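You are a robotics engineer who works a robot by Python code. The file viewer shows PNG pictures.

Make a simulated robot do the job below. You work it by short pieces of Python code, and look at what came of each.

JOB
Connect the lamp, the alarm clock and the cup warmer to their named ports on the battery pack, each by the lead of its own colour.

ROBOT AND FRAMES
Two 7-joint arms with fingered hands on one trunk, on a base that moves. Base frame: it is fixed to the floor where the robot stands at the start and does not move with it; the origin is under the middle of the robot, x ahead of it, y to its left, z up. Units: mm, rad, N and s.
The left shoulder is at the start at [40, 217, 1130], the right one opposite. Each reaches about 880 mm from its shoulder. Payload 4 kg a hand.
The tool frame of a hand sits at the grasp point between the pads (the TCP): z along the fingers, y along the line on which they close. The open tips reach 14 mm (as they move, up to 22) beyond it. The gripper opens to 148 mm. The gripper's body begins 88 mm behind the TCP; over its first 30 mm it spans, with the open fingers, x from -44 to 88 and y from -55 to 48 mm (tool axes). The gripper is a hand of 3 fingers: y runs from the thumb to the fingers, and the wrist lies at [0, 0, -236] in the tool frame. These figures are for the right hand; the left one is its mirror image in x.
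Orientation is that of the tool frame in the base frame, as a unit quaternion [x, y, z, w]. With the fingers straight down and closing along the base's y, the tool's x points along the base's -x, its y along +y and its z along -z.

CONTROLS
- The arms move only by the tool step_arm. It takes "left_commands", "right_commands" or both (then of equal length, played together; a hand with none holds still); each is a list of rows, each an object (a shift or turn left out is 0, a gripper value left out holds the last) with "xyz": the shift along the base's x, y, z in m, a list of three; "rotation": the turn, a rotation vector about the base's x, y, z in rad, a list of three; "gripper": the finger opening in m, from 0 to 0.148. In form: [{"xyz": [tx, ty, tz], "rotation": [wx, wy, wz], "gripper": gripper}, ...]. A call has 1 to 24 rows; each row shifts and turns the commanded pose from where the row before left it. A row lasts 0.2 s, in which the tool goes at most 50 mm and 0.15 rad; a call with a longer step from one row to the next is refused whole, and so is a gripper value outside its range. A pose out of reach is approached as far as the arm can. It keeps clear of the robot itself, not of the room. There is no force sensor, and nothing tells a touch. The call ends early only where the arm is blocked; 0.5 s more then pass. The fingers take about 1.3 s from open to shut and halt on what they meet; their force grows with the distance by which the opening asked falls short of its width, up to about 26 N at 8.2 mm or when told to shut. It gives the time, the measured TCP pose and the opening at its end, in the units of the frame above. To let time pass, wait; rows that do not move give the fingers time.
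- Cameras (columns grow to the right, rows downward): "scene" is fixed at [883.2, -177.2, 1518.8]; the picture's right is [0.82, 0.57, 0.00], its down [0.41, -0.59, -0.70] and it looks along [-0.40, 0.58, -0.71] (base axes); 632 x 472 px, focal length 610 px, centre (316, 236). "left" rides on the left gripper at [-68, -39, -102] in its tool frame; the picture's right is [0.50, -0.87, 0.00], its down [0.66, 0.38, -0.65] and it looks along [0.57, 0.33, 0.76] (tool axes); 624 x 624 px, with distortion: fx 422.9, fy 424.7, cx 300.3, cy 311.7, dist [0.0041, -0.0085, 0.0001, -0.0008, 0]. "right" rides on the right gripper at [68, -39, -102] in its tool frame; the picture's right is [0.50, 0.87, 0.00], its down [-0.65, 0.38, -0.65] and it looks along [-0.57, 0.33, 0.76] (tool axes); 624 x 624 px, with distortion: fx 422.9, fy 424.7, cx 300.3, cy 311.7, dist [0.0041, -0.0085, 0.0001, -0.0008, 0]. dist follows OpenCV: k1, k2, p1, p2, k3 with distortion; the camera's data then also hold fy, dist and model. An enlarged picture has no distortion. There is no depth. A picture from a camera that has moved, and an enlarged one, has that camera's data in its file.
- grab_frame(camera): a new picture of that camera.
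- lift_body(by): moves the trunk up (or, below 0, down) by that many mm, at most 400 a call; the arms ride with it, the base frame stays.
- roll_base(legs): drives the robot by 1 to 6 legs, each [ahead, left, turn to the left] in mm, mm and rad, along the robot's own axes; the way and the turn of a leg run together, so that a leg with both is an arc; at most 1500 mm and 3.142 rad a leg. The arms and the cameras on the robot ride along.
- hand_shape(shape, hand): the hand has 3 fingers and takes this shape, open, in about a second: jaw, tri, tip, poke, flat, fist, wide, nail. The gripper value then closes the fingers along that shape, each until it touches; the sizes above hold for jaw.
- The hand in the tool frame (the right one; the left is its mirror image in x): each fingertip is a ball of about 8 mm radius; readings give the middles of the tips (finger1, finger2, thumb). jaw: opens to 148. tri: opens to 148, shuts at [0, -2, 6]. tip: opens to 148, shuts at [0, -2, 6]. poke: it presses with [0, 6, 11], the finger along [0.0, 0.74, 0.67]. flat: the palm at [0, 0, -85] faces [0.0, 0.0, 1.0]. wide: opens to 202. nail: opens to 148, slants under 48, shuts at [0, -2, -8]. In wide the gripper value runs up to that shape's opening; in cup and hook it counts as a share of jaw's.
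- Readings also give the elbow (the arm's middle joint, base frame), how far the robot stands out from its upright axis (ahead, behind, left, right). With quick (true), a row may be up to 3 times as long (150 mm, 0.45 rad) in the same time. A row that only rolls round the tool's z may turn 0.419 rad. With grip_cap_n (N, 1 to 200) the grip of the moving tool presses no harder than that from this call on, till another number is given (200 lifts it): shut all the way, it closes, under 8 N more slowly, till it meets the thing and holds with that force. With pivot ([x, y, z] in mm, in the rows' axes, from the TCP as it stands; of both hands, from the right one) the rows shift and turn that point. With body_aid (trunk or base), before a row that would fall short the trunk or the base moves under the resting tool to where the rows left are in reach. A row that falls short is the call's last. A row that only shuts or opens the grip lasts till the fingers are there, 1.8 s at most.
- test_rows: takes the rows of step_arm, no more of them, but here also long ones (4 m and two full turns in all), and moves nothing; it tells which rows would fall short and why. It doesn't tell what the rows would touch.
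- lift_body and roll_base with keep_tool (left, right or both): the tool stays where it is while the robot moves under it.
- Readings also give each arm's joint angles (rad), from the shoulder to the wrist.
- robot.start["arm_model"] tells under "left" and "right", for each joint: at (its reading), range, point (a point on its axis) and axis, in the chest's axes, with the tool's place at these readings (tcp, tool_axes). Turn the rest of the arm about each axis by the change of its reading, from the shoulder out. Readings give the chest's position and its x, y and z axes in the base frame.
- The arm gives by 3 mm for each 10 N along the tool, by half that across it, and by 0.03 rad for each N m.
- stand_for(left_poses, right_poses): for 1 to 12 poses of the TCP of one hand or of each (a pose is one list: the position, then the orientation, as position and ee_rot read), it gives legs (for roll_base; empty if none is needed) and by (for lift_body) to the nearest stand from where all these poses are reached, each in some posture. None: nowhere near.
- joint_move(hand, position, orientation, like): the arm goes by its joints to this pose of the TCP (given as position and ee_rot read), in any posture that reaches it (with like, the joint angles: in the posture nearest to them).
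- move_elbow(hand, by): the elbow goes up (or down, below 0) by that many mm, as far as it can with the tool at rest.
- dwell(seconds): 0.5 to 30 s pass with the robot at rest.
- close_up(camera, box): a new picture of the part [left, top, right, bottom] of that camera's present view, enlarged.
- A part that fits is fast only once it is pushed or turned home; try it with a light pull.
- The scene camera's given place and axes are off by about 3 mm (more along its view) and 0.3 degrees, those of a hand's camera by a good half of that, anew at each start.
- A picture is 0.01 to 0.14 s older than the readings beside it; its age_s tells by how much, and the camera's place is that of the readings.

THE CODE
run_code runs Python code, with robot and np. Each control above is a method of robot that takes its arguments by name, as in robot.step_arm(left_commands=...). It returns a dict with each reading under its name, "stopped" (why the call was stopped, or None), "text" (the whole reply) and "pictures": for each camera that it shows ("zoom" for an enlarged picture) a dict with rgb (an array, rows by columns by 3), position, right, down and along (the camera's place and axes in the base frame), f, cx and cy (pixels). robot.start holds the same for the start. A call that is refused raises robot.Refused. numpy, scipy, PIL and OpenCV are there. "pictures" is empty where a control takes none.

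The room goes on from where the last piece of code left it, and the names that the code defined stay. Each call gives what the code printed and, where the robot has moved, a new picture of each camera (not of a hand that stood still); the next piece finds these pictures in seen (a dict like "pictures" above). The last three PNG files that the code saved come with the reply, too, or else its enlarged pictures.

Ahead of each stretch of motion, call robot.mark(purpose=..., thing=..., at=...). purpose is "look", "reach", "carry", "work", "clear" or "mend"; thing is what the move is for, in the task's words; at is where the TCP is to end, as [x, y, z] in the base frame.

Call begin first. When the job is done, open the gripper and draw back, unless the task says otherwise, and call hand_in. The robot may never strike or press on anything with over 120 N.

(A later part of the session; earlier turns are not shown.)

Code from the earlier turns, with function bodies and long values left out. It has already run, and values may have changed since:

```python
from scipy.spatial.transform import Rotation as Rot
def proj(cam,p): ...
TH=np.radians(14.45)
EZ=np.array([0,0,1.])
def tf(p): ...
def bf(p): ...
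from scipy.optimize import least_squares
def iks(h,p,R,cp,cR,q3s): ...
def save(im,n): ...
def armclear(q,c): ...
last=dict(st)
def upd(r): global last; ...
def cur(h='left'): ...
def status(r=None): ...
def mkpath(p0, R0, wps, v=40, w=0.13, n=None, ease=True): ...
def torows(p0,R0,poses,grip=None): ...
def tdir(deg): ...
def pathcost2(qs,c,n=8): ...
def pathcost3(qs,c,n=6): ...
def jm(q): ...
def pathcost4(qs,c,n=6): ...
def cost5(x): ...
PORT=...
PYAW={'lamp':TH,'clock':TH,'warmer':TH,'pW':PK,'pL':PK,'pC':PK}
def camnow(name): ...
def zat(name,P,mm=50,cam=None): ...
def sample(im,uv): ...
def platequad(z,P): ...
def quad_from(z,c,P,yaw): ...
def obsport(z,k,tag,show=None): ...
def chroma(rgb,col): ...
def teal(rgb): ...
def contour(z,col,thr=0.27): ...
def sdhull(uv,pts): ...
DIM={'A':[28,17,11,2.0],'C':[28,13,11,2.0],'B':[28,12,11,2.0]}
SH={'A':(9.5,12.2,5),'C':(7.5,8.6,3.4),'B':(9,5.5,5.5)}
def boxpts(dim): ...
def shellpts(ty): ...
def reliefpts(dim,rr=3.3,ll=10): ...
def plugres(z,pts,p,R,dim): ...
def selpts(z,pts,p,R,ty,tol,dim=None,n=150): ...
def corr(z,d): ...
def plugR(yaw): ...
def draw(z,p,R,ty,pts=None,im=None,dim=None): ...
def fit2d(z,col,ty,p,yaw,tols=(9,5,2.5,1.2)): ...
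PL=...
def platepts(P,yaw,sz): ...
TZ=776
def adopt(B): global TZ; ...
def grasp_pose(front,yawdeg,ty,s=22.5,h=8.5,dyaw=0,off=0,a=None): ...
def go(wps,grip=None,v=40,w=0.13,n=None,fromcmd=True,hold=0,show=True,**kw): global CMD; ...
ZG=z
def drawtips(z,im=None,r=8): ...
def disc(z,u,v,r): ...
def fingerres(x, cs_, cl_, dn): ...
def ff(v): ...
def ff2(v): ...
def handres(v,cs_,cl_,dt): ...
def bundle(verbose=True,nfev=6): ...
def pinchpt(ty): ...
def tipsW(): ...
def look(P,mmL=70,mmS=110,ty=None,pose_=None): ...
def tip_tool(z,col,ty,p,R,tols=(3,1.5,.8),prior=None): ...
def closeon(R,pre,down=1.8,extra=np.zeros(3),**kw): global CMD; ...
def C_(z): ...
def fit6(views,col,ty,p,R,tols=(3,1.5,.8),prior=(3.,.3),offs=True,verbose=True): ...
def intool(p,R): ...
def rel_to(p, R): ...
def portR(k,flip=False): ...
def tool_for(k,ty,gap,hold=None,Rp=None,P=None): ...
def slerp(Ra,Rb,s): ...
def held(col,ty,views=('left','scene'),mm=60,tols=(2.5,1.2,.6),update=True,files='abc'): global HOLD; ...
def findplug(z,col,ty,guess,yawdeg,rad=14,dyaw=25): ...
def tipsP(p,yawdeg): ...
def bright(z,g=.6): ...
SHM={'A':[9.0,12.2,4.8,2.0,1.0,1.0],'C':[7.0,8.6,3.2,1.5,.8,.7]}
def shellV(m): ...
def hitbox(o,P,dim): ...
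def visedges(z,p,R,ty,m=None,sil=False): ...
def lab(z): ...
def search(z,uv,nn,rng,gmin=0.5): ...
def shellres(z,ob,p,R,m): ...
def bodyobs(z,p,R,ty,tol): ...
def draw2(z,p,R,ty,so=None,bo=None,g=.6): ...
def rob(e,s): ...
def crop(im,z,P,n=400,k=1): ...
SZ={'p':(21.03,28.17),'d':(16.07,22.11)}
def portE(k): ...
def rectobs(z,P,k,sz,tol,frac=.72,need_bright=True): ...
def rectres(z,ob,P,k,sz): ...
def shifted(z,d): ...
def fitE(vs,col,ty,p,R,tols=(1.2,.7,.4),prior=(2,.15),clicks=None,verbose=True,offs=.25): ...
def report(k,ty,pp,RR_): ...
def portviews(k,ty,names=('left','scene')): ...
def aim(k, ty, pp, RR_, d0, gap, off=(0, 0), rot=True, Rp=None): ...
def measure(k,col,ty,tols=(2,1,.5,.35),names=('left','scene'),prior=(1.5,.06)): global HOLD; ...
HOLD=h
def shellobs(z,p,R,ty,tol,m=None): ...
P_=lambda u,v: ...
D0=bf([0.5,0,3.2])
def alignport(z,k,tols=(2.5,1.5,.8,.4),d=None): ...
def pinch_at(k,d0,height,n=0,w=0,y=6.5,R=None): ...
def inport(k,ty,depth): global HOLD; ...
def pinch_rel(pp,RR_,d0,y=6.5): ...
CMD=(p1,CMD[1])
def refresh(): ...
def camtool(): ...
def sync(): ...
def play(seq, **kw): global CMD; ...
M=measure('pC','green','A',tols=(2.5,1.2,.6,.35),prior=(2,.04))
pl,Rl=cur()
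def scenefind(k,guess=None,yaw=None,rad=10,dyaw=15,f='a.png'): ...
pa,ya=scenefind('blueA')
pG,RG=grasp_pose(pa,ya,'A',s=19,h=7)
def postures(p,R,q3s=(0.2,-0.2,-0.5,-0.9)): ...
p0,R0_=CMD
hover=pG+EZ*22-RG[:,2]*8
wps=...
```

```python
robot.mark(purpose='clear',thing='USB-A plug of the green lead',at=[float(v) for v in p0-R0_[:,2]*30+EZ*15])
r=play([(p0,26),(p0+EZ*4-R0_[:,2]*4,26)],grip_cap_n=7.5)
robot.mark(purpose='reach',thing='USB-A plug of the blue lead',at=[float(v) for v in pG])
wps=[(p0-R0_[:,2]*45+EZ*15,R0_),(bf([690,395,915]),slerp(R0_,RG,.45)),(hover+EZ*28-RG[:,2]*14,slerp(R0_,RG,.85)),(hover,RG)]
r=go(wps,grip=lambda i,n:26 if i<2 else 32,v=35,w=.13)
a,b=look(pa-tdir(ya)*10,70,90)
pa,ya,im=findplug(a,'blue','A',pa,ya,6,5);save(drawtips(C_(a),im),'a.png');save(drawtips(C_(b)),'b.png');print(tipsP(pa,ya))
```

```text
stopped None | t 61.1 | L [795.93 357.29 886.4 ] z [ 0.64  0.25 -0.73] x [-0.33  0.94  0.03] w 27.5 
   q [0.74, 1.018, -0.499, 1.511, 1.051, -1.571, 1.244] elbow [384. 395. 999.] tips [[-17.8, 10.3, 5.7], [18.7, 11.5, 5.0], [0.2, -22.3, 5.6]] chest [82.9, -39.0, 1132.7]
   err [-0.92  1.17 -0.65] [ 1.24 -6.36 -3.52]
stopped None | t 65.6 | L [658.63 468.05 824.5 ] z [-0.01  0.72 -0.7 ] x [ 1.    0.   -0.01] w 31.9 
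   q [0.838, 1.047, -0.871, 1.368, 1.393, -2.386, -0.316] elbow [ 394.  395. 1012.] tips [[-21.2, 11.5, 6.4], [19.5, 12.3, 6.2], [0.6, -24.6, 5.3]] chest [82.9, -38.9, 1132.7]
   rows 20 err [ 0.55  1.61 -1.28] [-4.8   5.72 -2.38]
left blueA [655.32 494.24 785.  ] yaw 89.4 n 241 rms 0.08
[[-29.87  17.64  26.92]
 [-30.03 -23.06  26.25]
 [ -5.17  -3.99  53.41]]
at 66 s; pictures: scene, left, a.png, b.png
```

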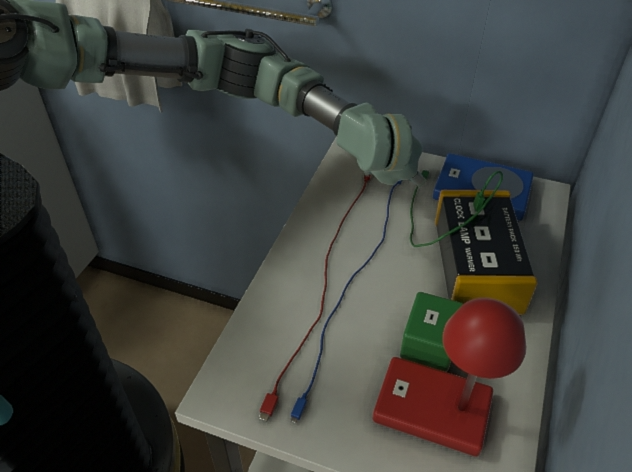

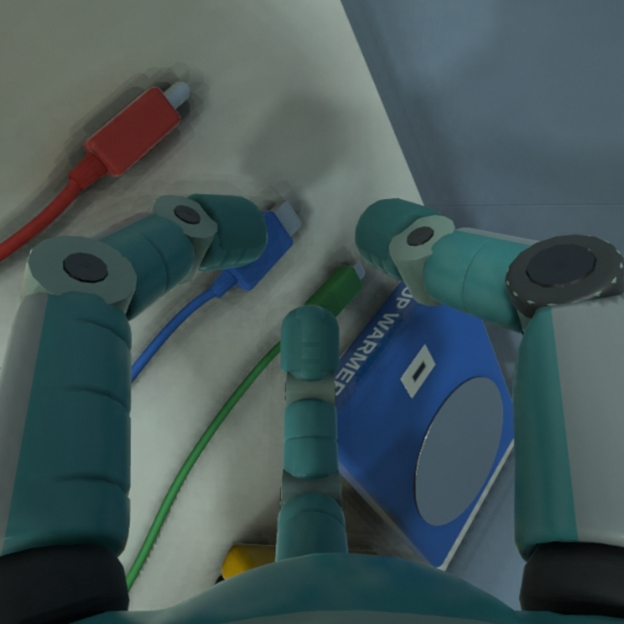

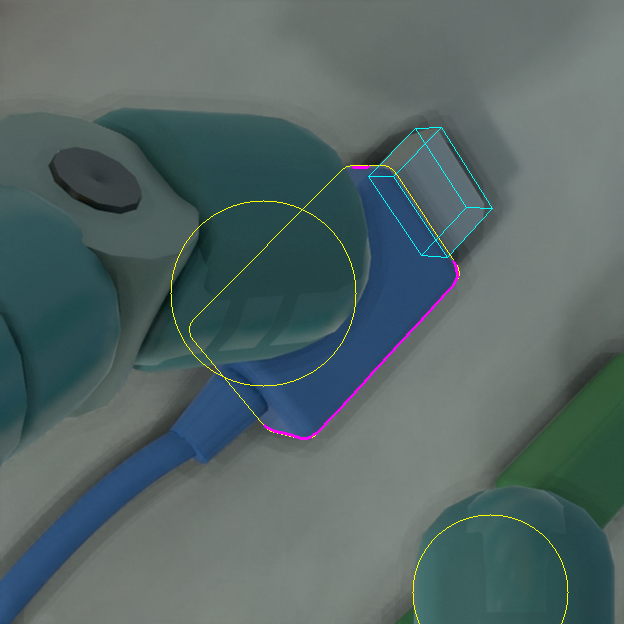

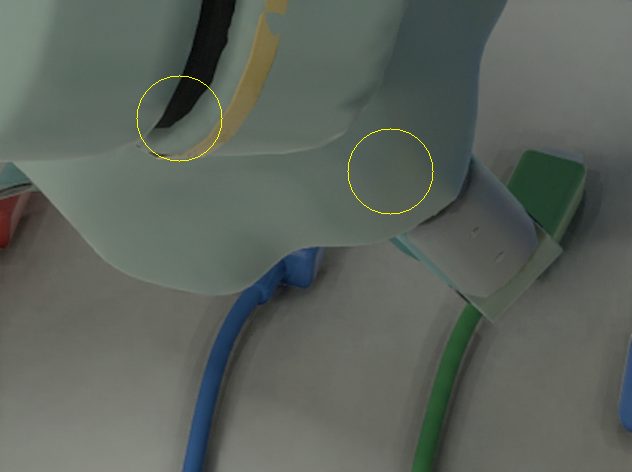

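```python
def sizefit(z,col,ty,p,yaw):
    pp,RR_,ims=fitE([C_(z)],col,ty,p,plugR(np.radians(yaw)+TH),tols=(1,.5,.3),prior=(4,.02))
    print('  size fit',tf(pp),'t',tf(RR_[:,0]));return pp,RR_,ims[0]
_=sizefit(ZG,'green','A',bf([700,-13.4,785]),-90.2)
_=sizefit(a,'blue','A',pa,ya);save(_[2],'a.png')
zw=zat('left',PORT['warmer'],45);v=alignport(C_(zw),'warmer',tols=(4,2,.8,.4))
ZR=zat('left',bf([602,472,786]),60);save(bright(ZR),'b.png')
ob=obsport(zw,'warmer','L4');zc=C_(zw)
s=least_squares(lambda x:(proj(zc,platepts(x[:3],x[3]/100,SZ['d']))-ob['Q']).ravel(),np.r_[PORT['warmer'],PYAW['warmer']*100]);print(tf(s.x[:3]),np.degrees(s.x[3]/100),s.fun)
```

```text
fit cost 18.7 n [(37, 108)] sd [0.03 0.26 0.27 0.48 0.28 0.14] offs []
  size fit [700.6  -12.29 786.42] t [-0.02 -1.   -0.05]
  fit cost 19.7 n [(51, 71)] sd [0.11 0.21 0.32 0.58 0.4  0.26] offs []
  size fit [655.18 494.23 785.07] t [-0.01  1.    0.04]
  align left [ 2.5  -5.25  0.64] n [14, 14, 14, 14] rms 0.025
L4 warmer size [16.57 22.59] centre [757.16 503.16 806.1 ]
[751.99 501.53 805.65] 12.673350127085452 [-0.24  0.25 -0.35 -0.34  0.29 -0.15  0.28  0.25]
at 66 s; pictures: a.png, b.png
```

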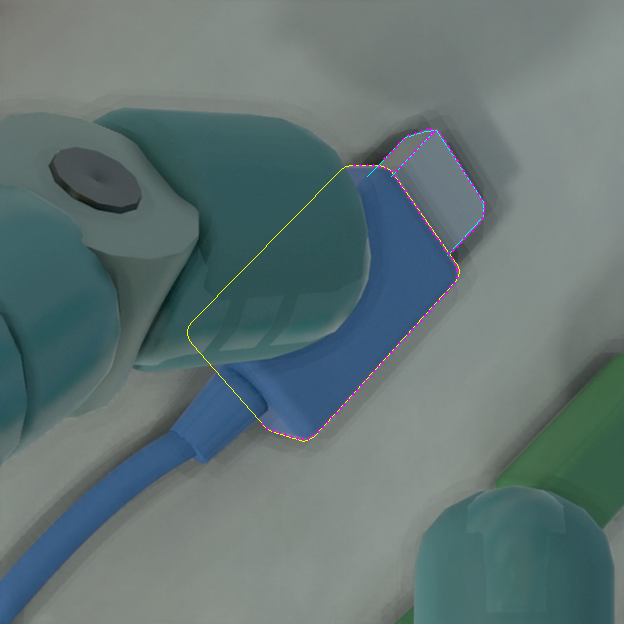

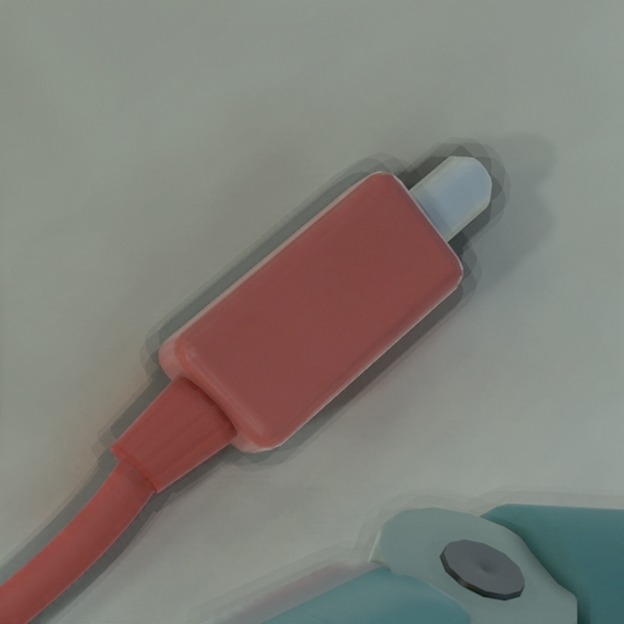

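```python
DW=v['_d'].copy()
pG,RG=grasp_pose(pa,ya,'A',s=19.5,h=7)
pt,Rt=rel_to(pG,RG)
r=go([(pt+EZ*11,Rt),(pt,Rt)],v=9,n=4);print(tipsW())
a=zat('left',pa-tdir(ya)*10,70)
pa,ya,im=findplug(a,'blue','A',pa,ya,4,5);save(drawtips(C_(a),im),'a.png');print(tipsP(pa,ya))
```

```text
stopped None | t 66.9 | L [653.64 475.54 801.4 ] z [ 0.    0.72 -0.69] x [ 1. -0.  0.] w 31.8 
   q [0.791, 1.051, -0.883, 1.347, 1.304, -2.262, -0.372] elbow [ 387.  399. 1006.] tips [[-21.7, 11.4, 6.4], [21.2, 10.5, 5.6], [0.6, -24.6, 5.3]] chest [82.5, -39.4, 1132.0]
   rows 4 err [-0.95  0.16  1.9 ] [-3.99  4.96  4.06]
[[631.94 472.32 788.73]
 [674.84 472.19 789.97]
 [654.31 496.43 815.43]]
left blueA [654.37 491.74 785.  ] yaw 89.3 n 189 rms 0.14
[[-19.68  22.2    3.73]
 [-19.3  -20.69   4.97]
 [  4.69   0.11  30.43]]
at 67 s; pictures: scene, left, a.png
```

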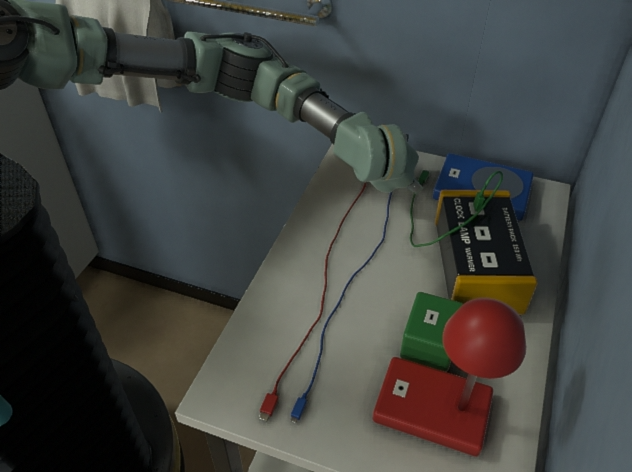

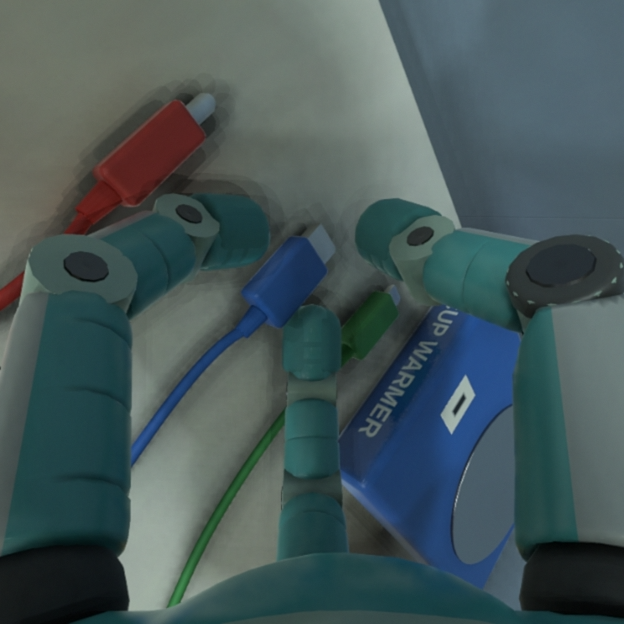

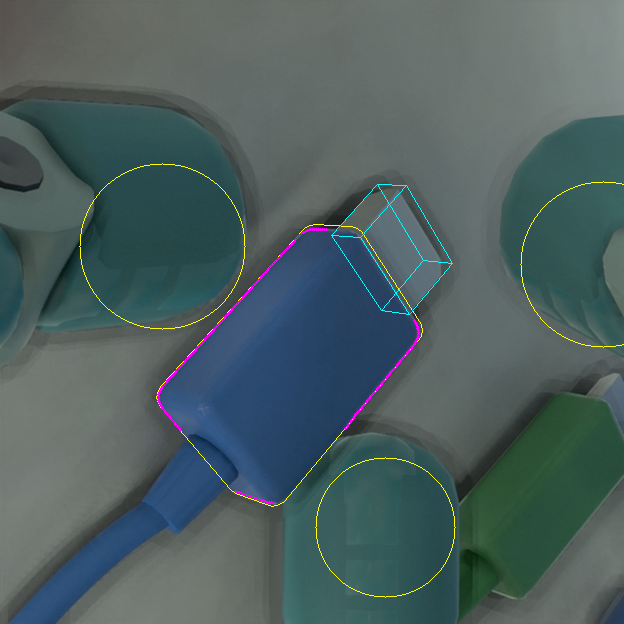

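```python
def pinch(col,ty,pa,ya,down=1.5,side=0.,fwd=0.,cap=7.5):
    global HOLD
    w=np.cross(EZ,tdir(ya));p1=CMD[0]-EZ*down+w*side+tdir(ya)*fwd
    play([(p1,None),(p1,0),(p1,0),(p1,0)],grip_cap_n=cap);print(tipsW())
    HOLD=intool(pa,plugR(np.radians(ya)+TH))
def heldE(col,ty,tols=(3,1.5,.7,.35),names=('left',),prior=(2.5,.08),init=None):
    global HOLD
    sync();pl,Rl=cur();H0=init or HOLD;p=pl+Rl@H0[0];R=Rl@H0[1]
    vs=[C_(zat(n,p-R[:,0]*10,55 if n=='left' else 75)) for n in names]
    pp,RR_,ims=fitE(vs,col,ty,p,R,tols=tols,prior=prior,offs=1.5);h=intool(pp,RR_)
    print('  in tool',h[0],'change (t,w,n)',HOLD[1].T@(h[0]-HOLD[0]),np.degrees(Rot.from_matrix(HOLD[1].T@h[1]).as_rotvec()));HOLD=h
    print('  tips in plug',((np.array(last['left_fingertips'])-h[0])@h[1]).round(1).tolist())
    for im,nm in zip(ims,'abc'): save(im,nm+'.png')
    return vs
pinch('blue','A',pa,ya,1.5,-.5)
pI,RI=tool_for('pW','A',20)
robot.mark(purpose='carry',thing='USB-A plug of the blue lead to the WARMER port',at=[float(v) for v in pI])
r=go([(CMD[0]+EZ*20-tdir(ya)*6,CMD[1])],n=3)
HA=(np.array([-1.2,-6.5,25.8]),HOLD[1])
_=heldE('blue','A',init=HA)
```

```text
stopped None | t 69.7 | L [655.97 476.18 798.4 ] z [ 0.01  0.72 -0.7 ] x [ 1.   -0.01  0.  ] w 10.6 
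   q [0.789, 1.047, -0.885, 1.34, 1.297, -2.253, -0.377] elbow [ 389.  396. 1004.] tips [[-13.6, 5.9, 5.4], [13.9, 4.8, 5.1], [-0.3, -2.6, 2.7]] chest [82.7, -38.9, 1132.0]
   err [0.88 0.8  0.4 ] [-6.72  4.25  1.32]
[[642.38 476.04 790.38]
 [669.89 476.4  791.43]
 [655.7  479.93 798.39]]
stopped None | t 70.8 | L [655.27 469.44 818.2 ] z [ 0.01  0.72 -0.7 ] x [ 1.   -0.01  0.  ] w 9.6 
   q [0.813, 1.058, -0.873, 1.382, 1.365, -2.346, -0.33] elbow [ 388.  399. 1011.] tips [[-13.6, 5.9, 5.4], [14.5, 6.6, 4.8], [-0.3, -2.6, 2.7]] chest [82.7, -39.0, 1132.0]
   rows 3 err [0.25 0.07 0.2 ] [-6.72  4.25  1.32]
  fit cost 1.8 n [(1, 14)] sd [0.23 0.52 0.56 2.38 1.86 1.51] offs []
  in tool [-1.05 -7.12 25.23] change (t,w,n) [ 7.53 -0.64  0.94] [2.26 4.27 2.55]
  tips in plug [[-23.0, 13.6, 2.2], [-25.1, -14.4, 3.2], [-20.2, 0.5, 11.0]]
at 71 s; pictures: scene, left, a.png
```

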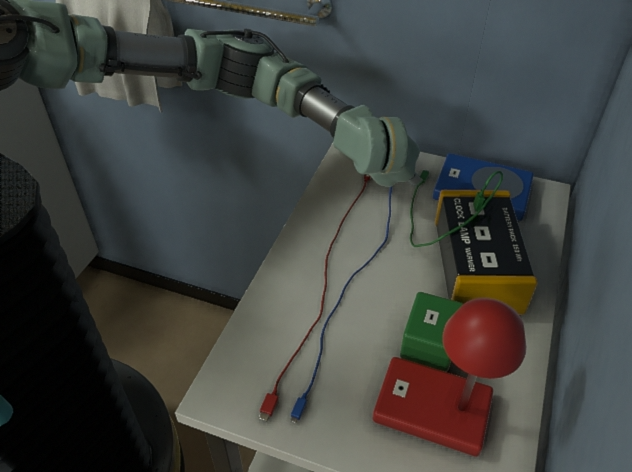

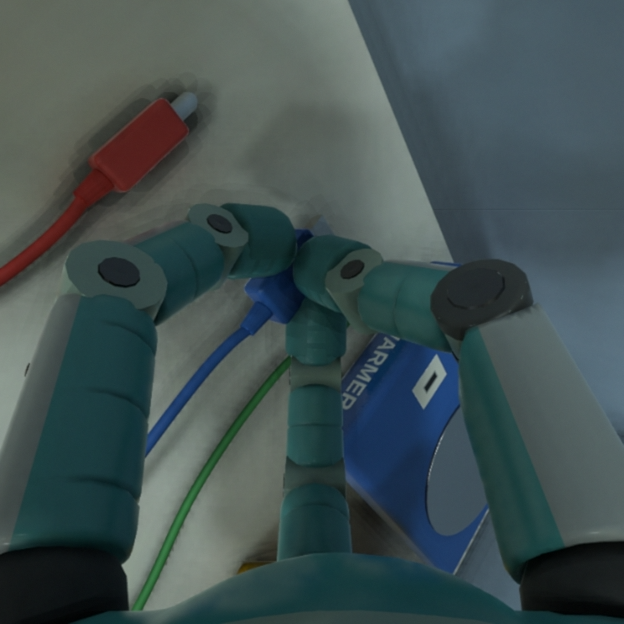

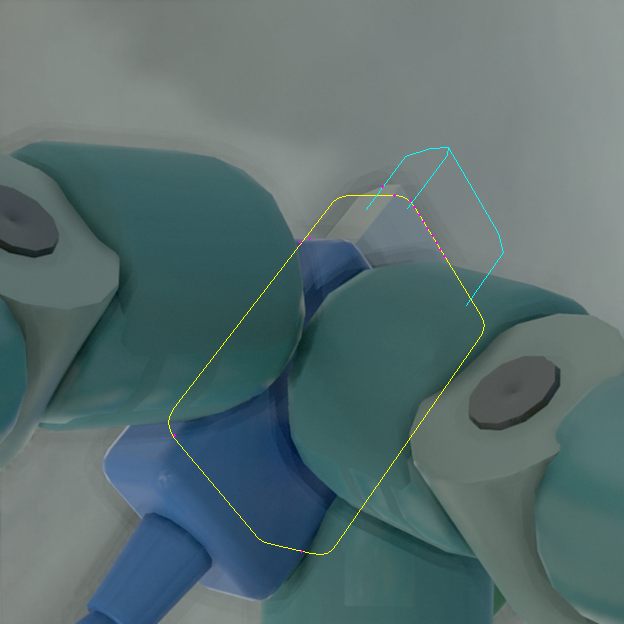

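```python
def inliers(vs,ty,pp,RR_):
    n=0
    for z in vs:
        s=z['f']/((pp-z['position'])@z['along']);bo=bodyobs(z,pp,RR_,ty,.35)
        if len(bo): n+=(abs(plugres(z,bo,pp,RR_,DIM[ty])-.5/s)<.15).sum()
        if ty in SHM: so=shellobs(z,pp,RR_,ty,.35);n+=(abs(shellres(z,so,pp,RR_,SHM[ty]))<.15).sum()*.7
    return n
def heldE(col,ty,tols=(2,1,.5,.35),names=('left',),prior=(2.5,.06),init=None,dts=(-6,-3,0,3),dns=(-1.5,1.5)):
    global HOLD
    sync();pl,Rl=cur();H0=init or HOLD;p=pl+Rl@H0[0];R=Rl@H0[1]
    vs=[C_(zat(n,p-R[:,0]*12,58 if n=='left' else 75)) for n in names];best=None
    for dt in dts:
        for dn in dns:
            pp,RR_,ims=fitE(vs,col,ty,p+R[:,0]*dt+R[:,2]*dn,R,tols=tols,prior=prior,offs=1.5,verbose=False);n=inliers(vs[:1],ty,pp,RR_)
            if best is None or n>best[0]: best=(n,pp,RR_,ims)
    n,pp,RR_,ims=best;h=intool(pp,RR_)
    print('  inliers',n,'in tool',h[0],'change (t,w,n)',H0[1].T@(h[0]-H0[0]),np.degrees(Rot.from_matrix(H0[1].T@h[1]).as_rotvec()));HOLD=h
    print('  tips in plug',((np.array(last['left_fingertips'])-h[0])@h[1]).round(1).tolist())
    for im,nm in zip(ims,'abc'): save(im,nm+'.png')
    return vs
HA=(np.array([-1.2,-4.2,23.6]),HA[1])
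_=heldE('blue','A',init=HA)
pI,RI=tool_for('pW','A',14,P=PORT['pW']-D0);print(tf(pI),tf(RI[:,2]));postures(pI,RI)
```

```text
inliers 50.5 in tool [-1.71 -2.27 21.31] change (t,w,n) [-2.99  0.49  0.21] [-1.64  0.79  2.89]
  tips in plug [[-16.6, 12.5, 5.3], [-18.8, -15.5, 4.4], [-13.4, -1.2, 13.0]]
[830.82 252.72 891.48] [ 0.64  0.24 -0.73]
   [ 0.79  0.3   0.2   1.43  0.46 -1.85  0.75] [446. 183. 910.]
   [ 0.79  0.57 -0.2   1.43  0.76 -1.83  1.1 ] [440. 267. 936.]
   [ 0.86  0.73 -0.5   1.43  0.92 -1.75  1.27] [440. 310. 972.]
   [ 1.04  0.88 -0.9   1.43  1.04 -1.6   1.43] [ 444.  342. 1023.]
at 71 s; pictures: a.png
```

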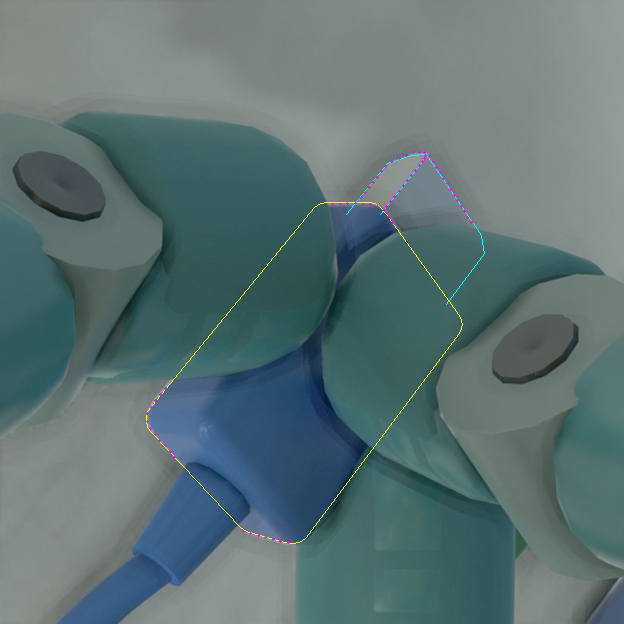

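```python
ps0,Rs0=CMD
wps=[(bf([660,425,875]),slerp(Rs0,RI,.22)),(bf([695,335,935]),slerp(Rs0,RI,.6)),(bf([785,268,925]),slerp(Rs0,RI,.93)),(pI,RI)]
r=go(wps,v=30,w=0.115)
sync();ZCLIP=None
M=measure('pW','blue','A',tols=(2.5,1.2,.6,.35),prior=(2,.06))
```

```text
stopped None | t 75.7 | L [831.32 252.55 891.  ] z [ 0.65  0.24 -0.73] x [-0.29  0.95  0.05] w 10.7 
   q [0.901, 0.799, -0.616, 1.459, 0.967, -1.716, 1.346] elbow [440. 325. 988.] tips [[-13.6, 5.9, 5.4], [14.5, 6.6, 4.8], [-0.3, -2.6, 2.7]] chest [83.1, -38.4, 1133.6]
   rows 22 err [ 0.49 -0.17 -0.48] [ 1.99 -0.21 -4.17]
  align left [-0.06 -0.18  2.33] n [14, 14, 14, 14] rms 0.006
  align scene [-0.05 -0.54  0.47] n [1, 14, 10, 9] rms 0.007
  fit cost 13.7 n [(37, 29), (5, 18)] sd [0.1  0.18 0.09 0.7  0.23 0.22] offs [-0.22  0.14]
tip vs port: above 12.31  w -0.37  n 0.92 | rot about t,w,n [-0.34  0.31 -0.89]
  in hand change (t,w,n) [-0.43  0.33  0.56] [-0.34  0.21 -0.76]
at 76 s; pictures: scene, left, a.png, b.png
```

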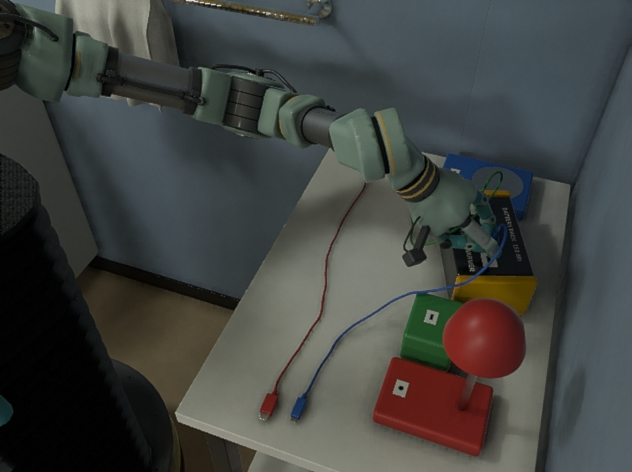

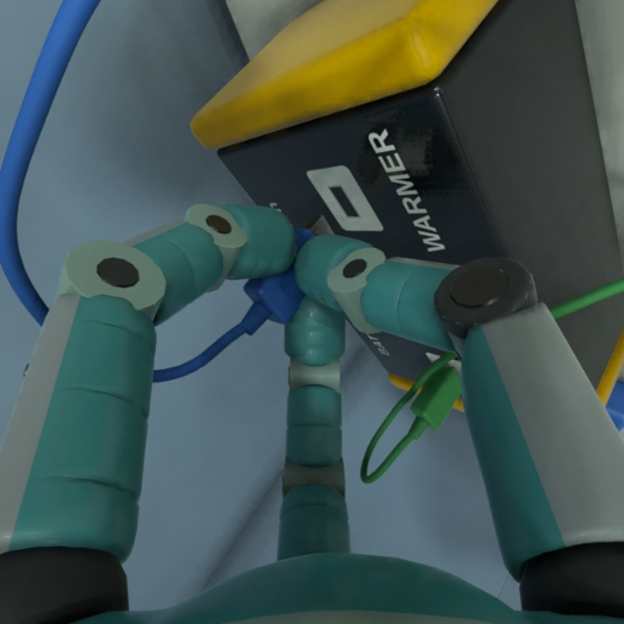

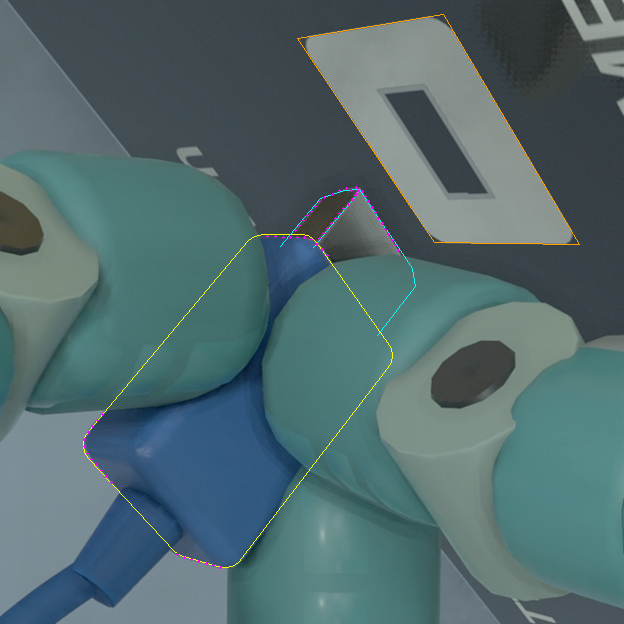

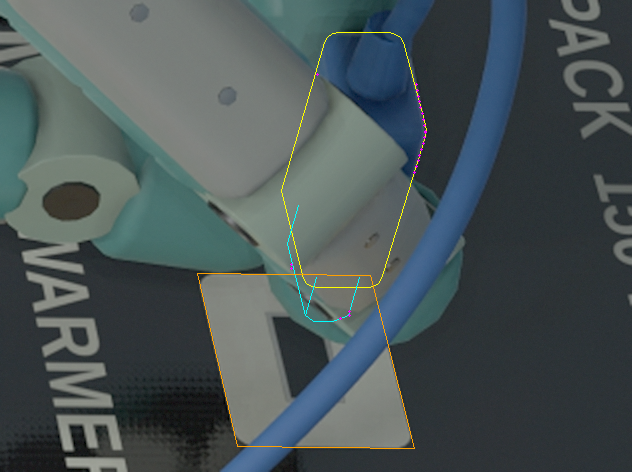

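```python
Rp=portR('pW')
robot.mark(purpose='work',thing='USB-A plug of the blue lead into the WARMER port',at=[float(v) for v in aim('pW','A',*M[:3],-7.7)[0]])
r=go([aim('pW','A',*M[:3],1.8,rot=False)],n=2)
sync();M=measure('pW','blue','A')
```

```text
stopped None | t 76.7 | L [832.36 252.18 881.4 ] z [ 0.65  0.23 -0.73] x [-0.3   0.95  0.04] w 10.7 
   q [0.887, 0.796, -0.621, 1.449, 0.946, -1.688, 1.34] elbow [437. 328. 985.] tips [[-13.6, 5.9, 5.4], [14.5, 6.6, 4.8], [-0.3, -2.6, 2.7]] chest [83.0, -38.3, 1133.6]
   rows 2 err [ 0.54 -0.49  0.43] [ 0.22 -2.11 -3.22]
  align left [0.52 0.19 3.1 ] n [0, 13, 14, 6] rms 0.004
  align scene [-0.05 -0.59  0.52] n [1, 9, 9, 3] rms 0.017
  fit cost 15.2 n [(37, 28), (6, 19)] sd [0.1  0.18 0.09 0.59 0.21 0.21] offs [ 0.05 -0.12]
tip vs port: above 2.98  w 0.95  n 0.08 | rot about t,w,n [-0.05  0.87 -1.16]
  in hand change (t,w,n) [-0.03 -0.01  0.01] [ 0.32  0.47 -0.27]
at 77 s; pictures: scene, left, a.png, b.png
```

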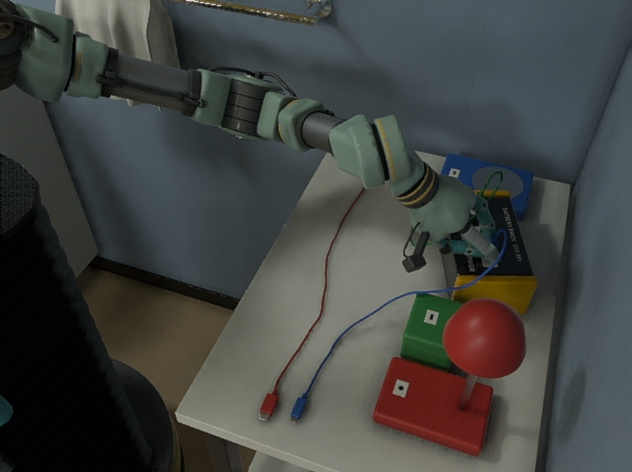

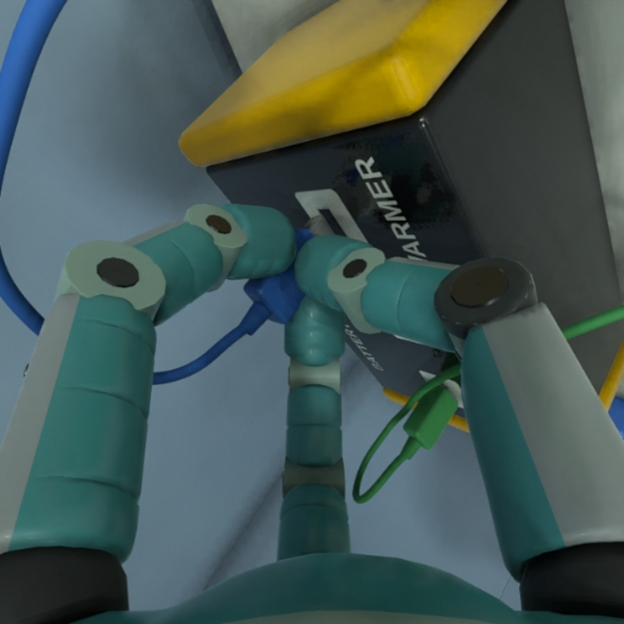

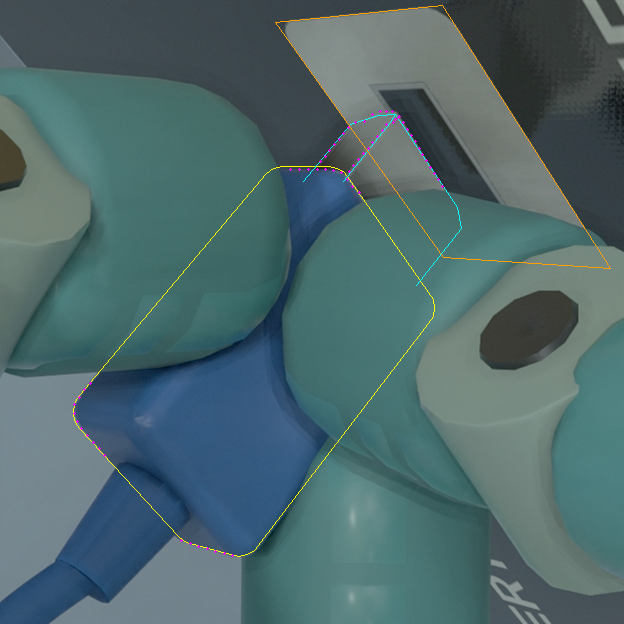

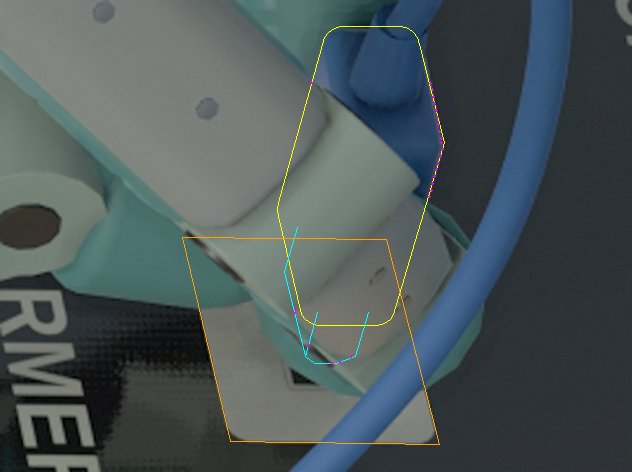

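```python
def push_in(k,ty,M,depth,lead=(-1.0,-1.2),gain=.8):
    Rp=portR(k);d,rv=report(k,ty,M[0],M[1]);lat=-(Rp[:,1]*d[1]+Rp[:,2]*d[2])*gain;h=-d[0]
    p0=CMD[0];L=Rp[:,1]*lead[0]+Rp[:,2]*lead[1]
    seq=[(p0+lat-EZ*max(h-1.5,0)*.5,None),(p0+lat-EZ*(h+1),None)]+[(p0+lat-EZ*(h+1+(depth-1)*s)+L*s,None) for s in(.33,.67,1,1)]
    return play(seq)
r=push_in('pW','A',M,11)
ZCLIP=PORT['pW'][2]+.6
sync();inport('pW','A',4.2);M=measure('pW','blue','A',tols=(2.5,1.2,.6,.35),prior=(2,.04))
pl,Rl=cur();print((np.array(last['left_fingertips'])@Rl.T+pl+M[2]-M[0])@M[1])
```

```text
tip vs port: above 2.98  w 0.95  n 0.08 | rot about t,w,n [-0.05  0.87 -1.16]
stopped None | t 78.5 | L [832.78 254.23 868.2 ] z [ 0.65  0.24 -0.72] x [-0.3   0.95  0.05] w 11.0 
   q [0.864, 0.796, -0.625, 1.435, 0.915, -1.641, 1.33] elbow [431. 326. 980.] tips [[-14.7, 6.5, 3.8], [13.5, 5.7, 5.0], [0.0, -1.5, 1.6]] chest [81.9, -39.9, 1134.3]
   err [ 0.34 -0.51  1.21] [ 3.49 -7.8  -3.84]
  align left [0.62 0.29 3.76] n [0, 5, 2, 0] rms 0.007
  align scene [-0.06 -0.4   0.4 ] n [0, 5, 1, 0] rms 0.008
  fit cost 6.1 n [(5, 37), (0, 23)] sd [0.2  0.35 0.08 1.03 0.63 0.46] offs [-0.12 -0.2 ]
tip vs port: above -4.71  w -0.15  n -0.48 | rot about t,w,n [ 0.9  -0.99 -0.19]
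  in hand change (t,w,n) [ 1.06  0.12 -0.41] [ 0.9  -0.99 -0.19]
[[-12.39  12.5    5.1 ]
 [-12.23 -15.73   4.49]
 [ -8.98  -2.45  12.15]]
at 79 s; pictures: scene, left, a.png, b.png
```

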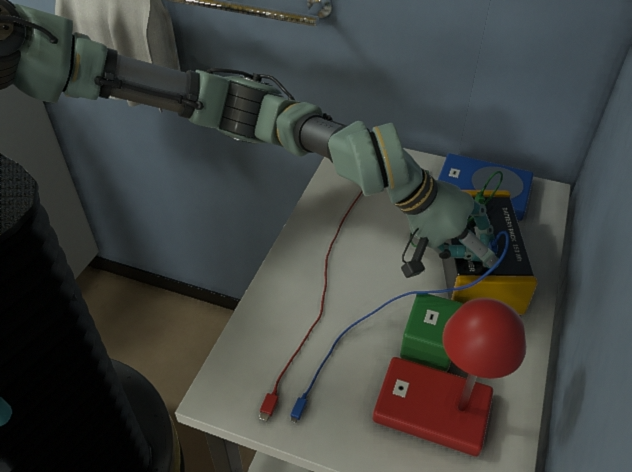

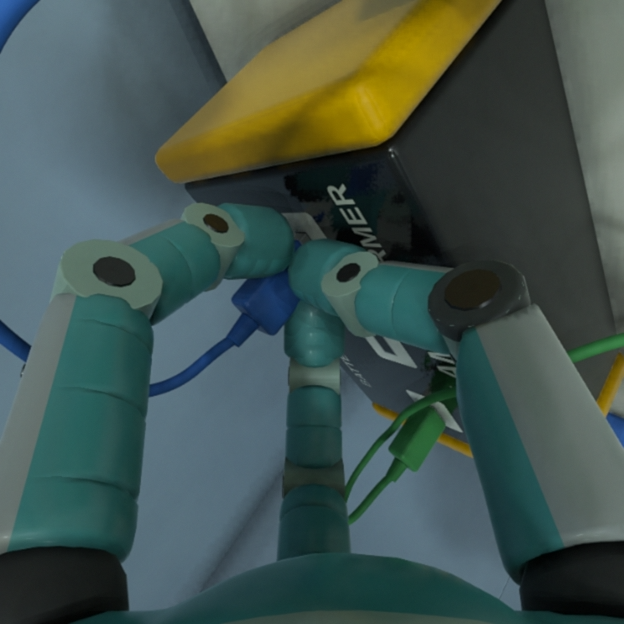

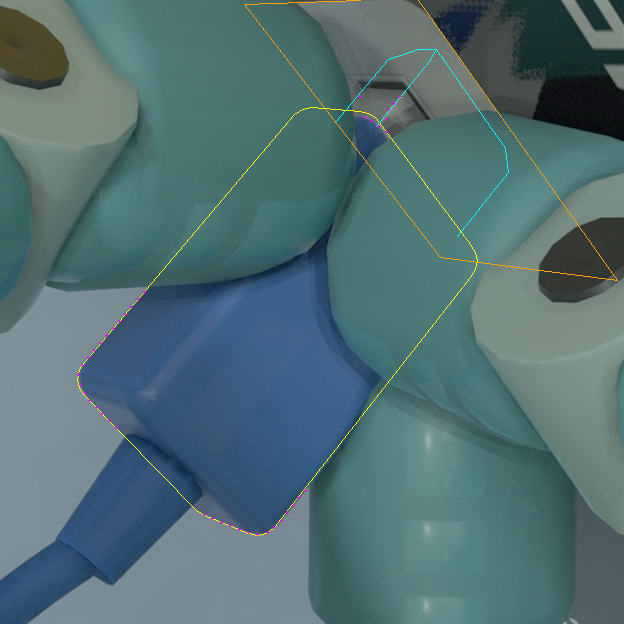

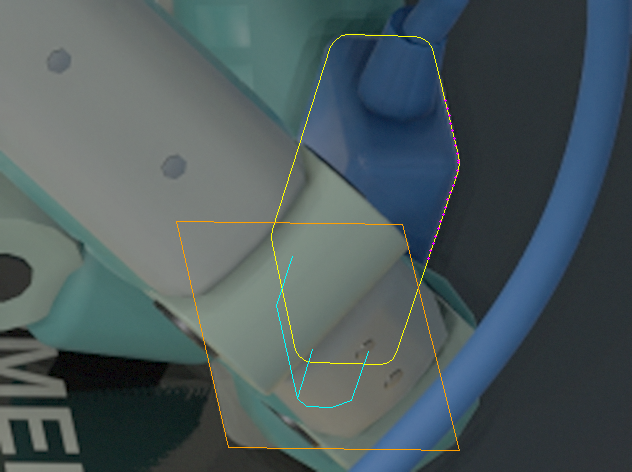

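```python
def to_shoulders(k,ty,col,M,depth,open_=27,narrow=10):
    pp,RR_,d0,vs=M;Rp=portR(k);pl,Rl=cur()
    rear=pp-RR_[:,0]*DIM[ty][0]
    goal=rear-d0+EZ*11.5+Rp[:,2]*0.3-Rl@np.array([0,(narrow/2+8)/2,6.])
    err=pl-CMD[0];err[2]=0;p0=CMD[0];p3=goal-err
    r=play([(p0,open_),(p0+EZ*6,open_),(p0+(p3-p0)*[.3,.3,.65],open_),(p3,open_),(p3,narrow),(p3,narrow)],grip_cap_n=8)
    sync();inport(k,ty,depth);M=measure(k,col,ty,tols=(2,1,.5,.35),prior=(1.5,.05))
    pl,Rl=cur();print((np.array(last['left_fingertips'])@Rl.T+pl+M[2]-M[0])@M[1]);return M
M=to_shoulders('pW','A','blue',M,4.4)
```

```text
stopped None | t 81.5 | L [835.74 253.27 895.5 ] z [ 0.65  0.24 -0.72] x [-0.3   0.95  0.05] w 11.4 
   q [0.913, 0.791, -0.609, 1.436, 0.962, -1.709, 1.325] elbow [445. 323. 987.] tips [[-9.2, 4.8, 5.3], [9.9, 5.1, 4.6], [0.4, -10.0, 4.6]] chest [83.4, -38.8, 1132.9]
   err [-0.61 -0.34  1.01] [ 1.08 -3.97 -1.29]
  align left [-0.31 -0.02  3.77] n [5, 14, 14, 5] rms 0.011
  align scene [-0.04 -0.65  0.65] n [0, 14, 10, 8] rms 0.017
  fit cost 11.2 n [(9, 57), (5, 41)] sd [0.13 0.28 0.22 0.45 0.54 0.4 ] offs [-0.03 -0.11]
tip vs port: above -4.19  w -0.08  n 0.43 | rot about t,w,n [ 0.83 -1.83 -0.84]
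  in hand change (t,w,n) [ 0.36  0.29 -0.62] [ 0.83 -1.83 -0.84]
[[-35.53   7.92   1.82]
 [-36.88 -11.15   1.9 ]
 [-25.82  -2.14  12.61]]
at 82 s; pictures: scene, left, a.png, b.png
```

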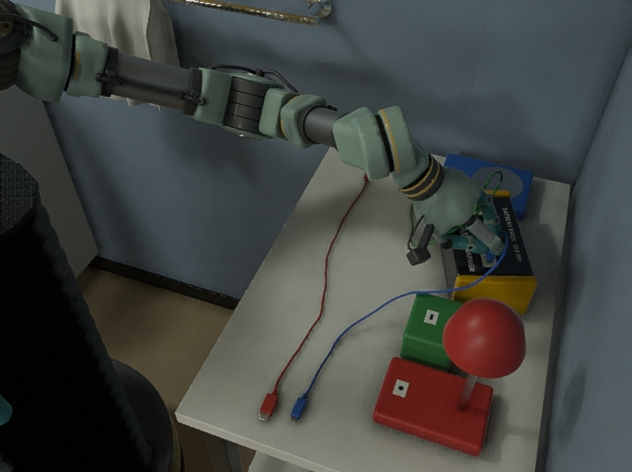

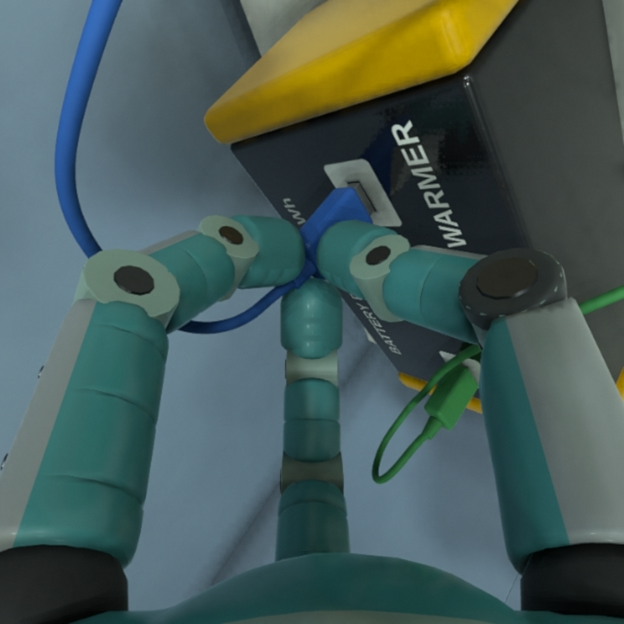

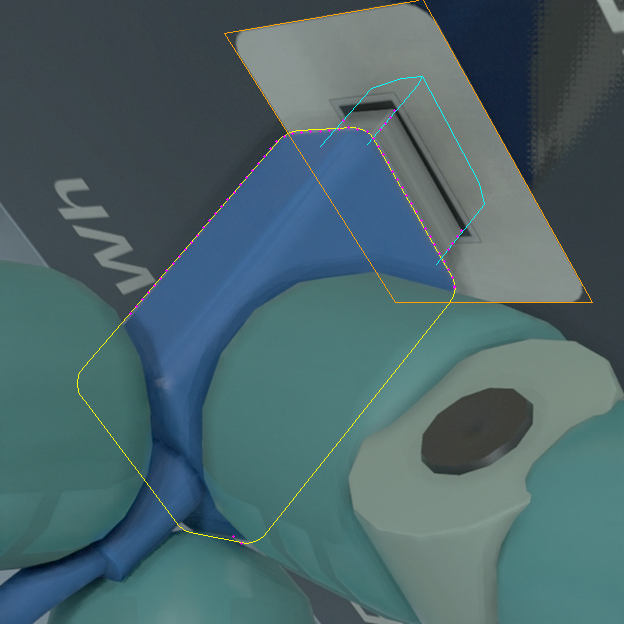

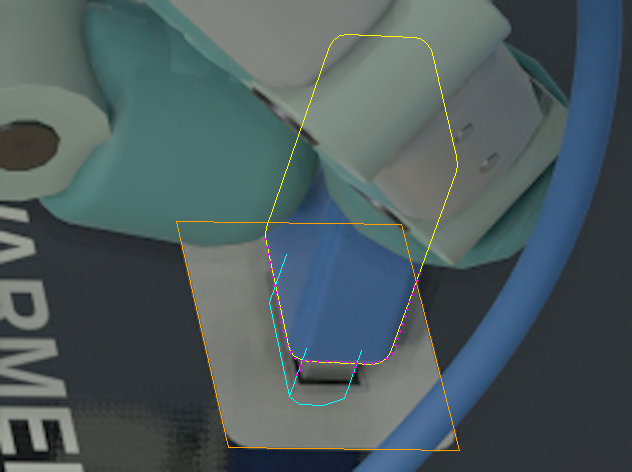

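```python
def press(k,ty,col,dz,home,lead=(0,.5)):
    Rp=portR(k);p0=CMD[0];L=Rp[:,1]*lead[0]+Rp[:,2]*lead[1]
    play([(p0+(L-EZ*dz)*s,None) for s in(.25,.5,.75,1,1,1)])
    sync();inport(k,ty,home);M=measure(k,col,ty,tols=(3,1.5,.7,.35),prior=(2,.04))
    pl,Rl=cur();print((np.array(last['left_fingertips'])@Rl.T+pl+M[2]-M[0])@M[1]);return M
M=press('pW','A','blue',14,7.6)
```

```text
stopped None | t 83.3 | L [835.33 253.68 886.3 ] z [ 0.66  0.24 -0.72] x [-0.3   0.95  0.05] w 9.9 
   q [0.894, 0.789, -0.613, 1.433, 0.93, -1.676, 1.323] elbow [442. 322. 987.] tips [[-9.5, 7.9, 6.0], [10.4, 8.1, 5.7], [-0.5, -11.7, 6.0]] chest [81.0, -42.8, 1134.0]
   err [-0.55  0.24  5.81] [  5.82 -14.62  -1.23]
  align left [ 0.33 -0.1   2.67] n [3, 10, 14, 4] rms 0.018
  align scene [-0.03 -0.51  0.44] n [0, 8, 10, 2] rms 0.012
  fit cost 6.0 n [(0, 49), (0, 31)] sd [0.18 0.31 0.22 0.68 0.97 0.6 ] offs [ 0.02 -0.16]
tip vs port: above -7.43  w 0.11  n 0.97 | rot about t,w,n [-1.31 -2.74 -2.63]
  in hand change (t,w,n) [-0.68  0.45  0.37] [-1.31 -2.74 -2.63]
[[-33.26   7.38  -0.05]
 [-33.67 -12.5   -0.95]
 [-18.95  -2.31  12.85]]
at 84 s; pictures: scene, left, a.png, b.png
```

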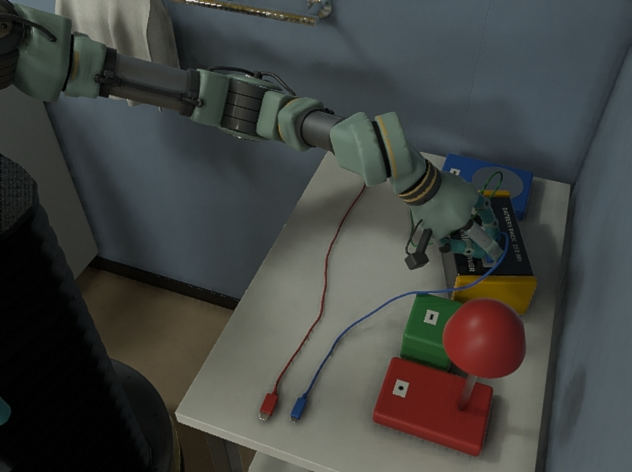

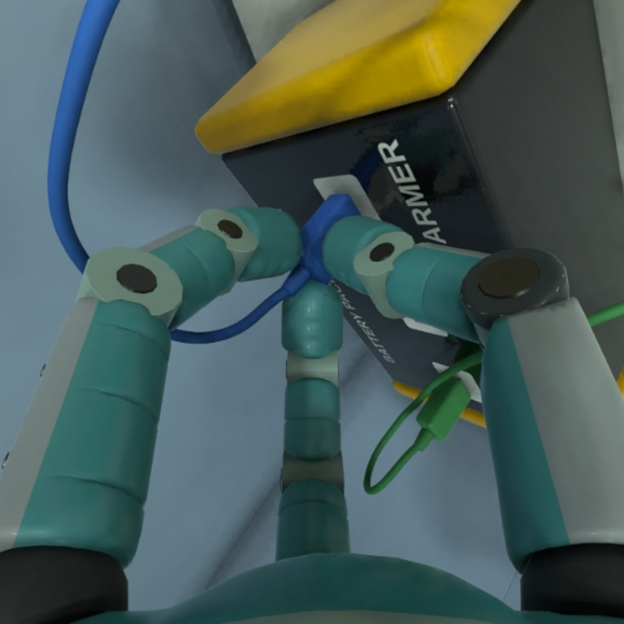

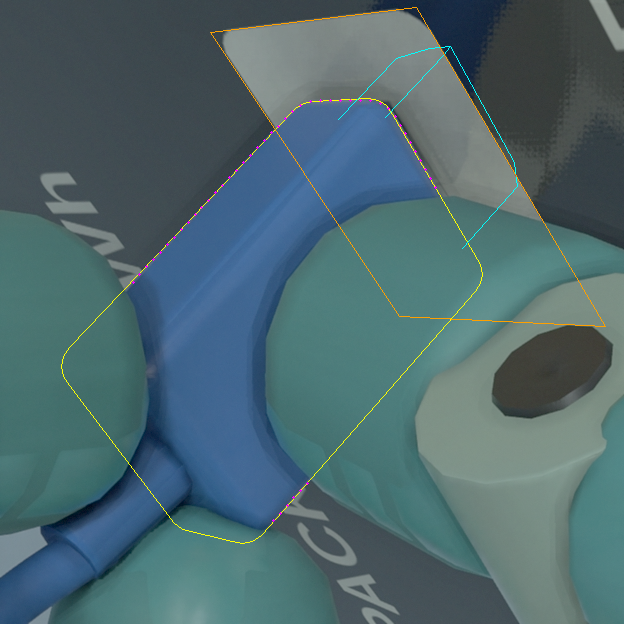

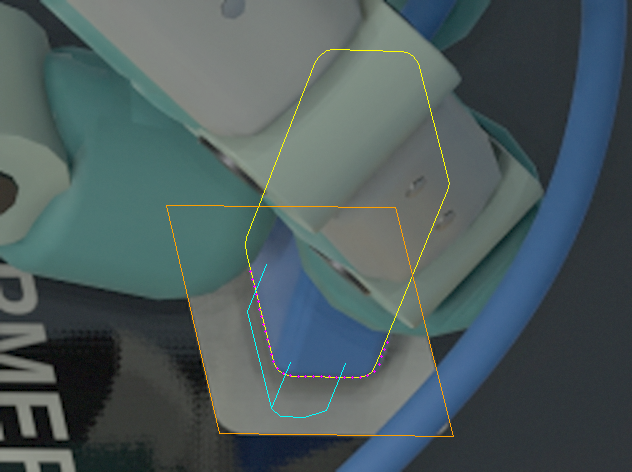

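```python
def pulltest(k,ty,col,M,home,open_=25,s=24.5,up=6.5):
    pp,RR_,d0,vs=M;Rp=portR(k);pl,Rl=cur();p0=CMD[0]
    robot.mark(purpose='work',thing='light pull on the %s plug'%col,at=[float(v) for v in p0])
    goal=PORT[k]-d0+EZ*(SH[ty][0]-home+s)+Rp[:,2]*1.5-Rl@np.array([0,8.,6.])
    pside=goal.copy();pside[:2]=p0[:2]+(goal-pl)[:2]*.5;pside[2]-=.5
    play([(p0+EZ*2,open_),(pside,open_),(pside,0),(pside,0),(pside+EZ*up*.5,None),(pside+EZ*up,None),(pside+EZ*up,None)],grip_cap_n=3.5)
    sync();inport(k,ty,home);M=measure(k,col,ty,tols=(2.5,1.2,.6,.35),prior=(2,.04))
    pl,Rl=cur();print((np.array(last['left_fingertips'])@Rl.T+pl+M[2]-M[0])@M[1]);return M
M=pulltest('pW','A','blue',M,7.6)
```

```text
stopped None | t 86.9 | L [834.12 253.79 881.6 ] z [ 0.65  0.24 -0.72] x [-0.3   0.95  0.05] w 10.9 
   q [0.885, 0.789, -0.611, 1.435, 0.939, -1.681, 1.326] elbow [437. 323. 984.] tips [[-14.7, 6.0, 6.4], [15.3, 6.0, 6.4], [-0.4, -6.2, 5.3]] chest [84.1, -38.8, 1134.3]
   err [-0.32  0.9  -0.91] [ 1.08 -3.97 -1.29]
  align left [ 0.23 -0.33  2.33] n [1, 8, 14, 4] rms 0.008
  align scene [-0.04 -0.44  0.36] n [0, 6, 12, 0] rms 0.013
  fit cost 2.6 n [(0, 34), (0, 16)] sd [0.16 0.29 0.25 1.11 1.23 0.85] offs [-0.03 -0.13]
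tip vs port: above -8.03  w -0.21  n 0.14 | rot about t,w,n [ 0.39  0.17 -2.29]
  in hand change (t,w,n) [-0.44 -0.09 -0.19] [ 0.39  0.17 -2.29]
[[-25.23  13.     1.33]
 [-25.49 -16.99   0.66]
 [-17.79  -1.57  10.64]]
at 87 s; pictures: scene, left, a.png, b.png
```

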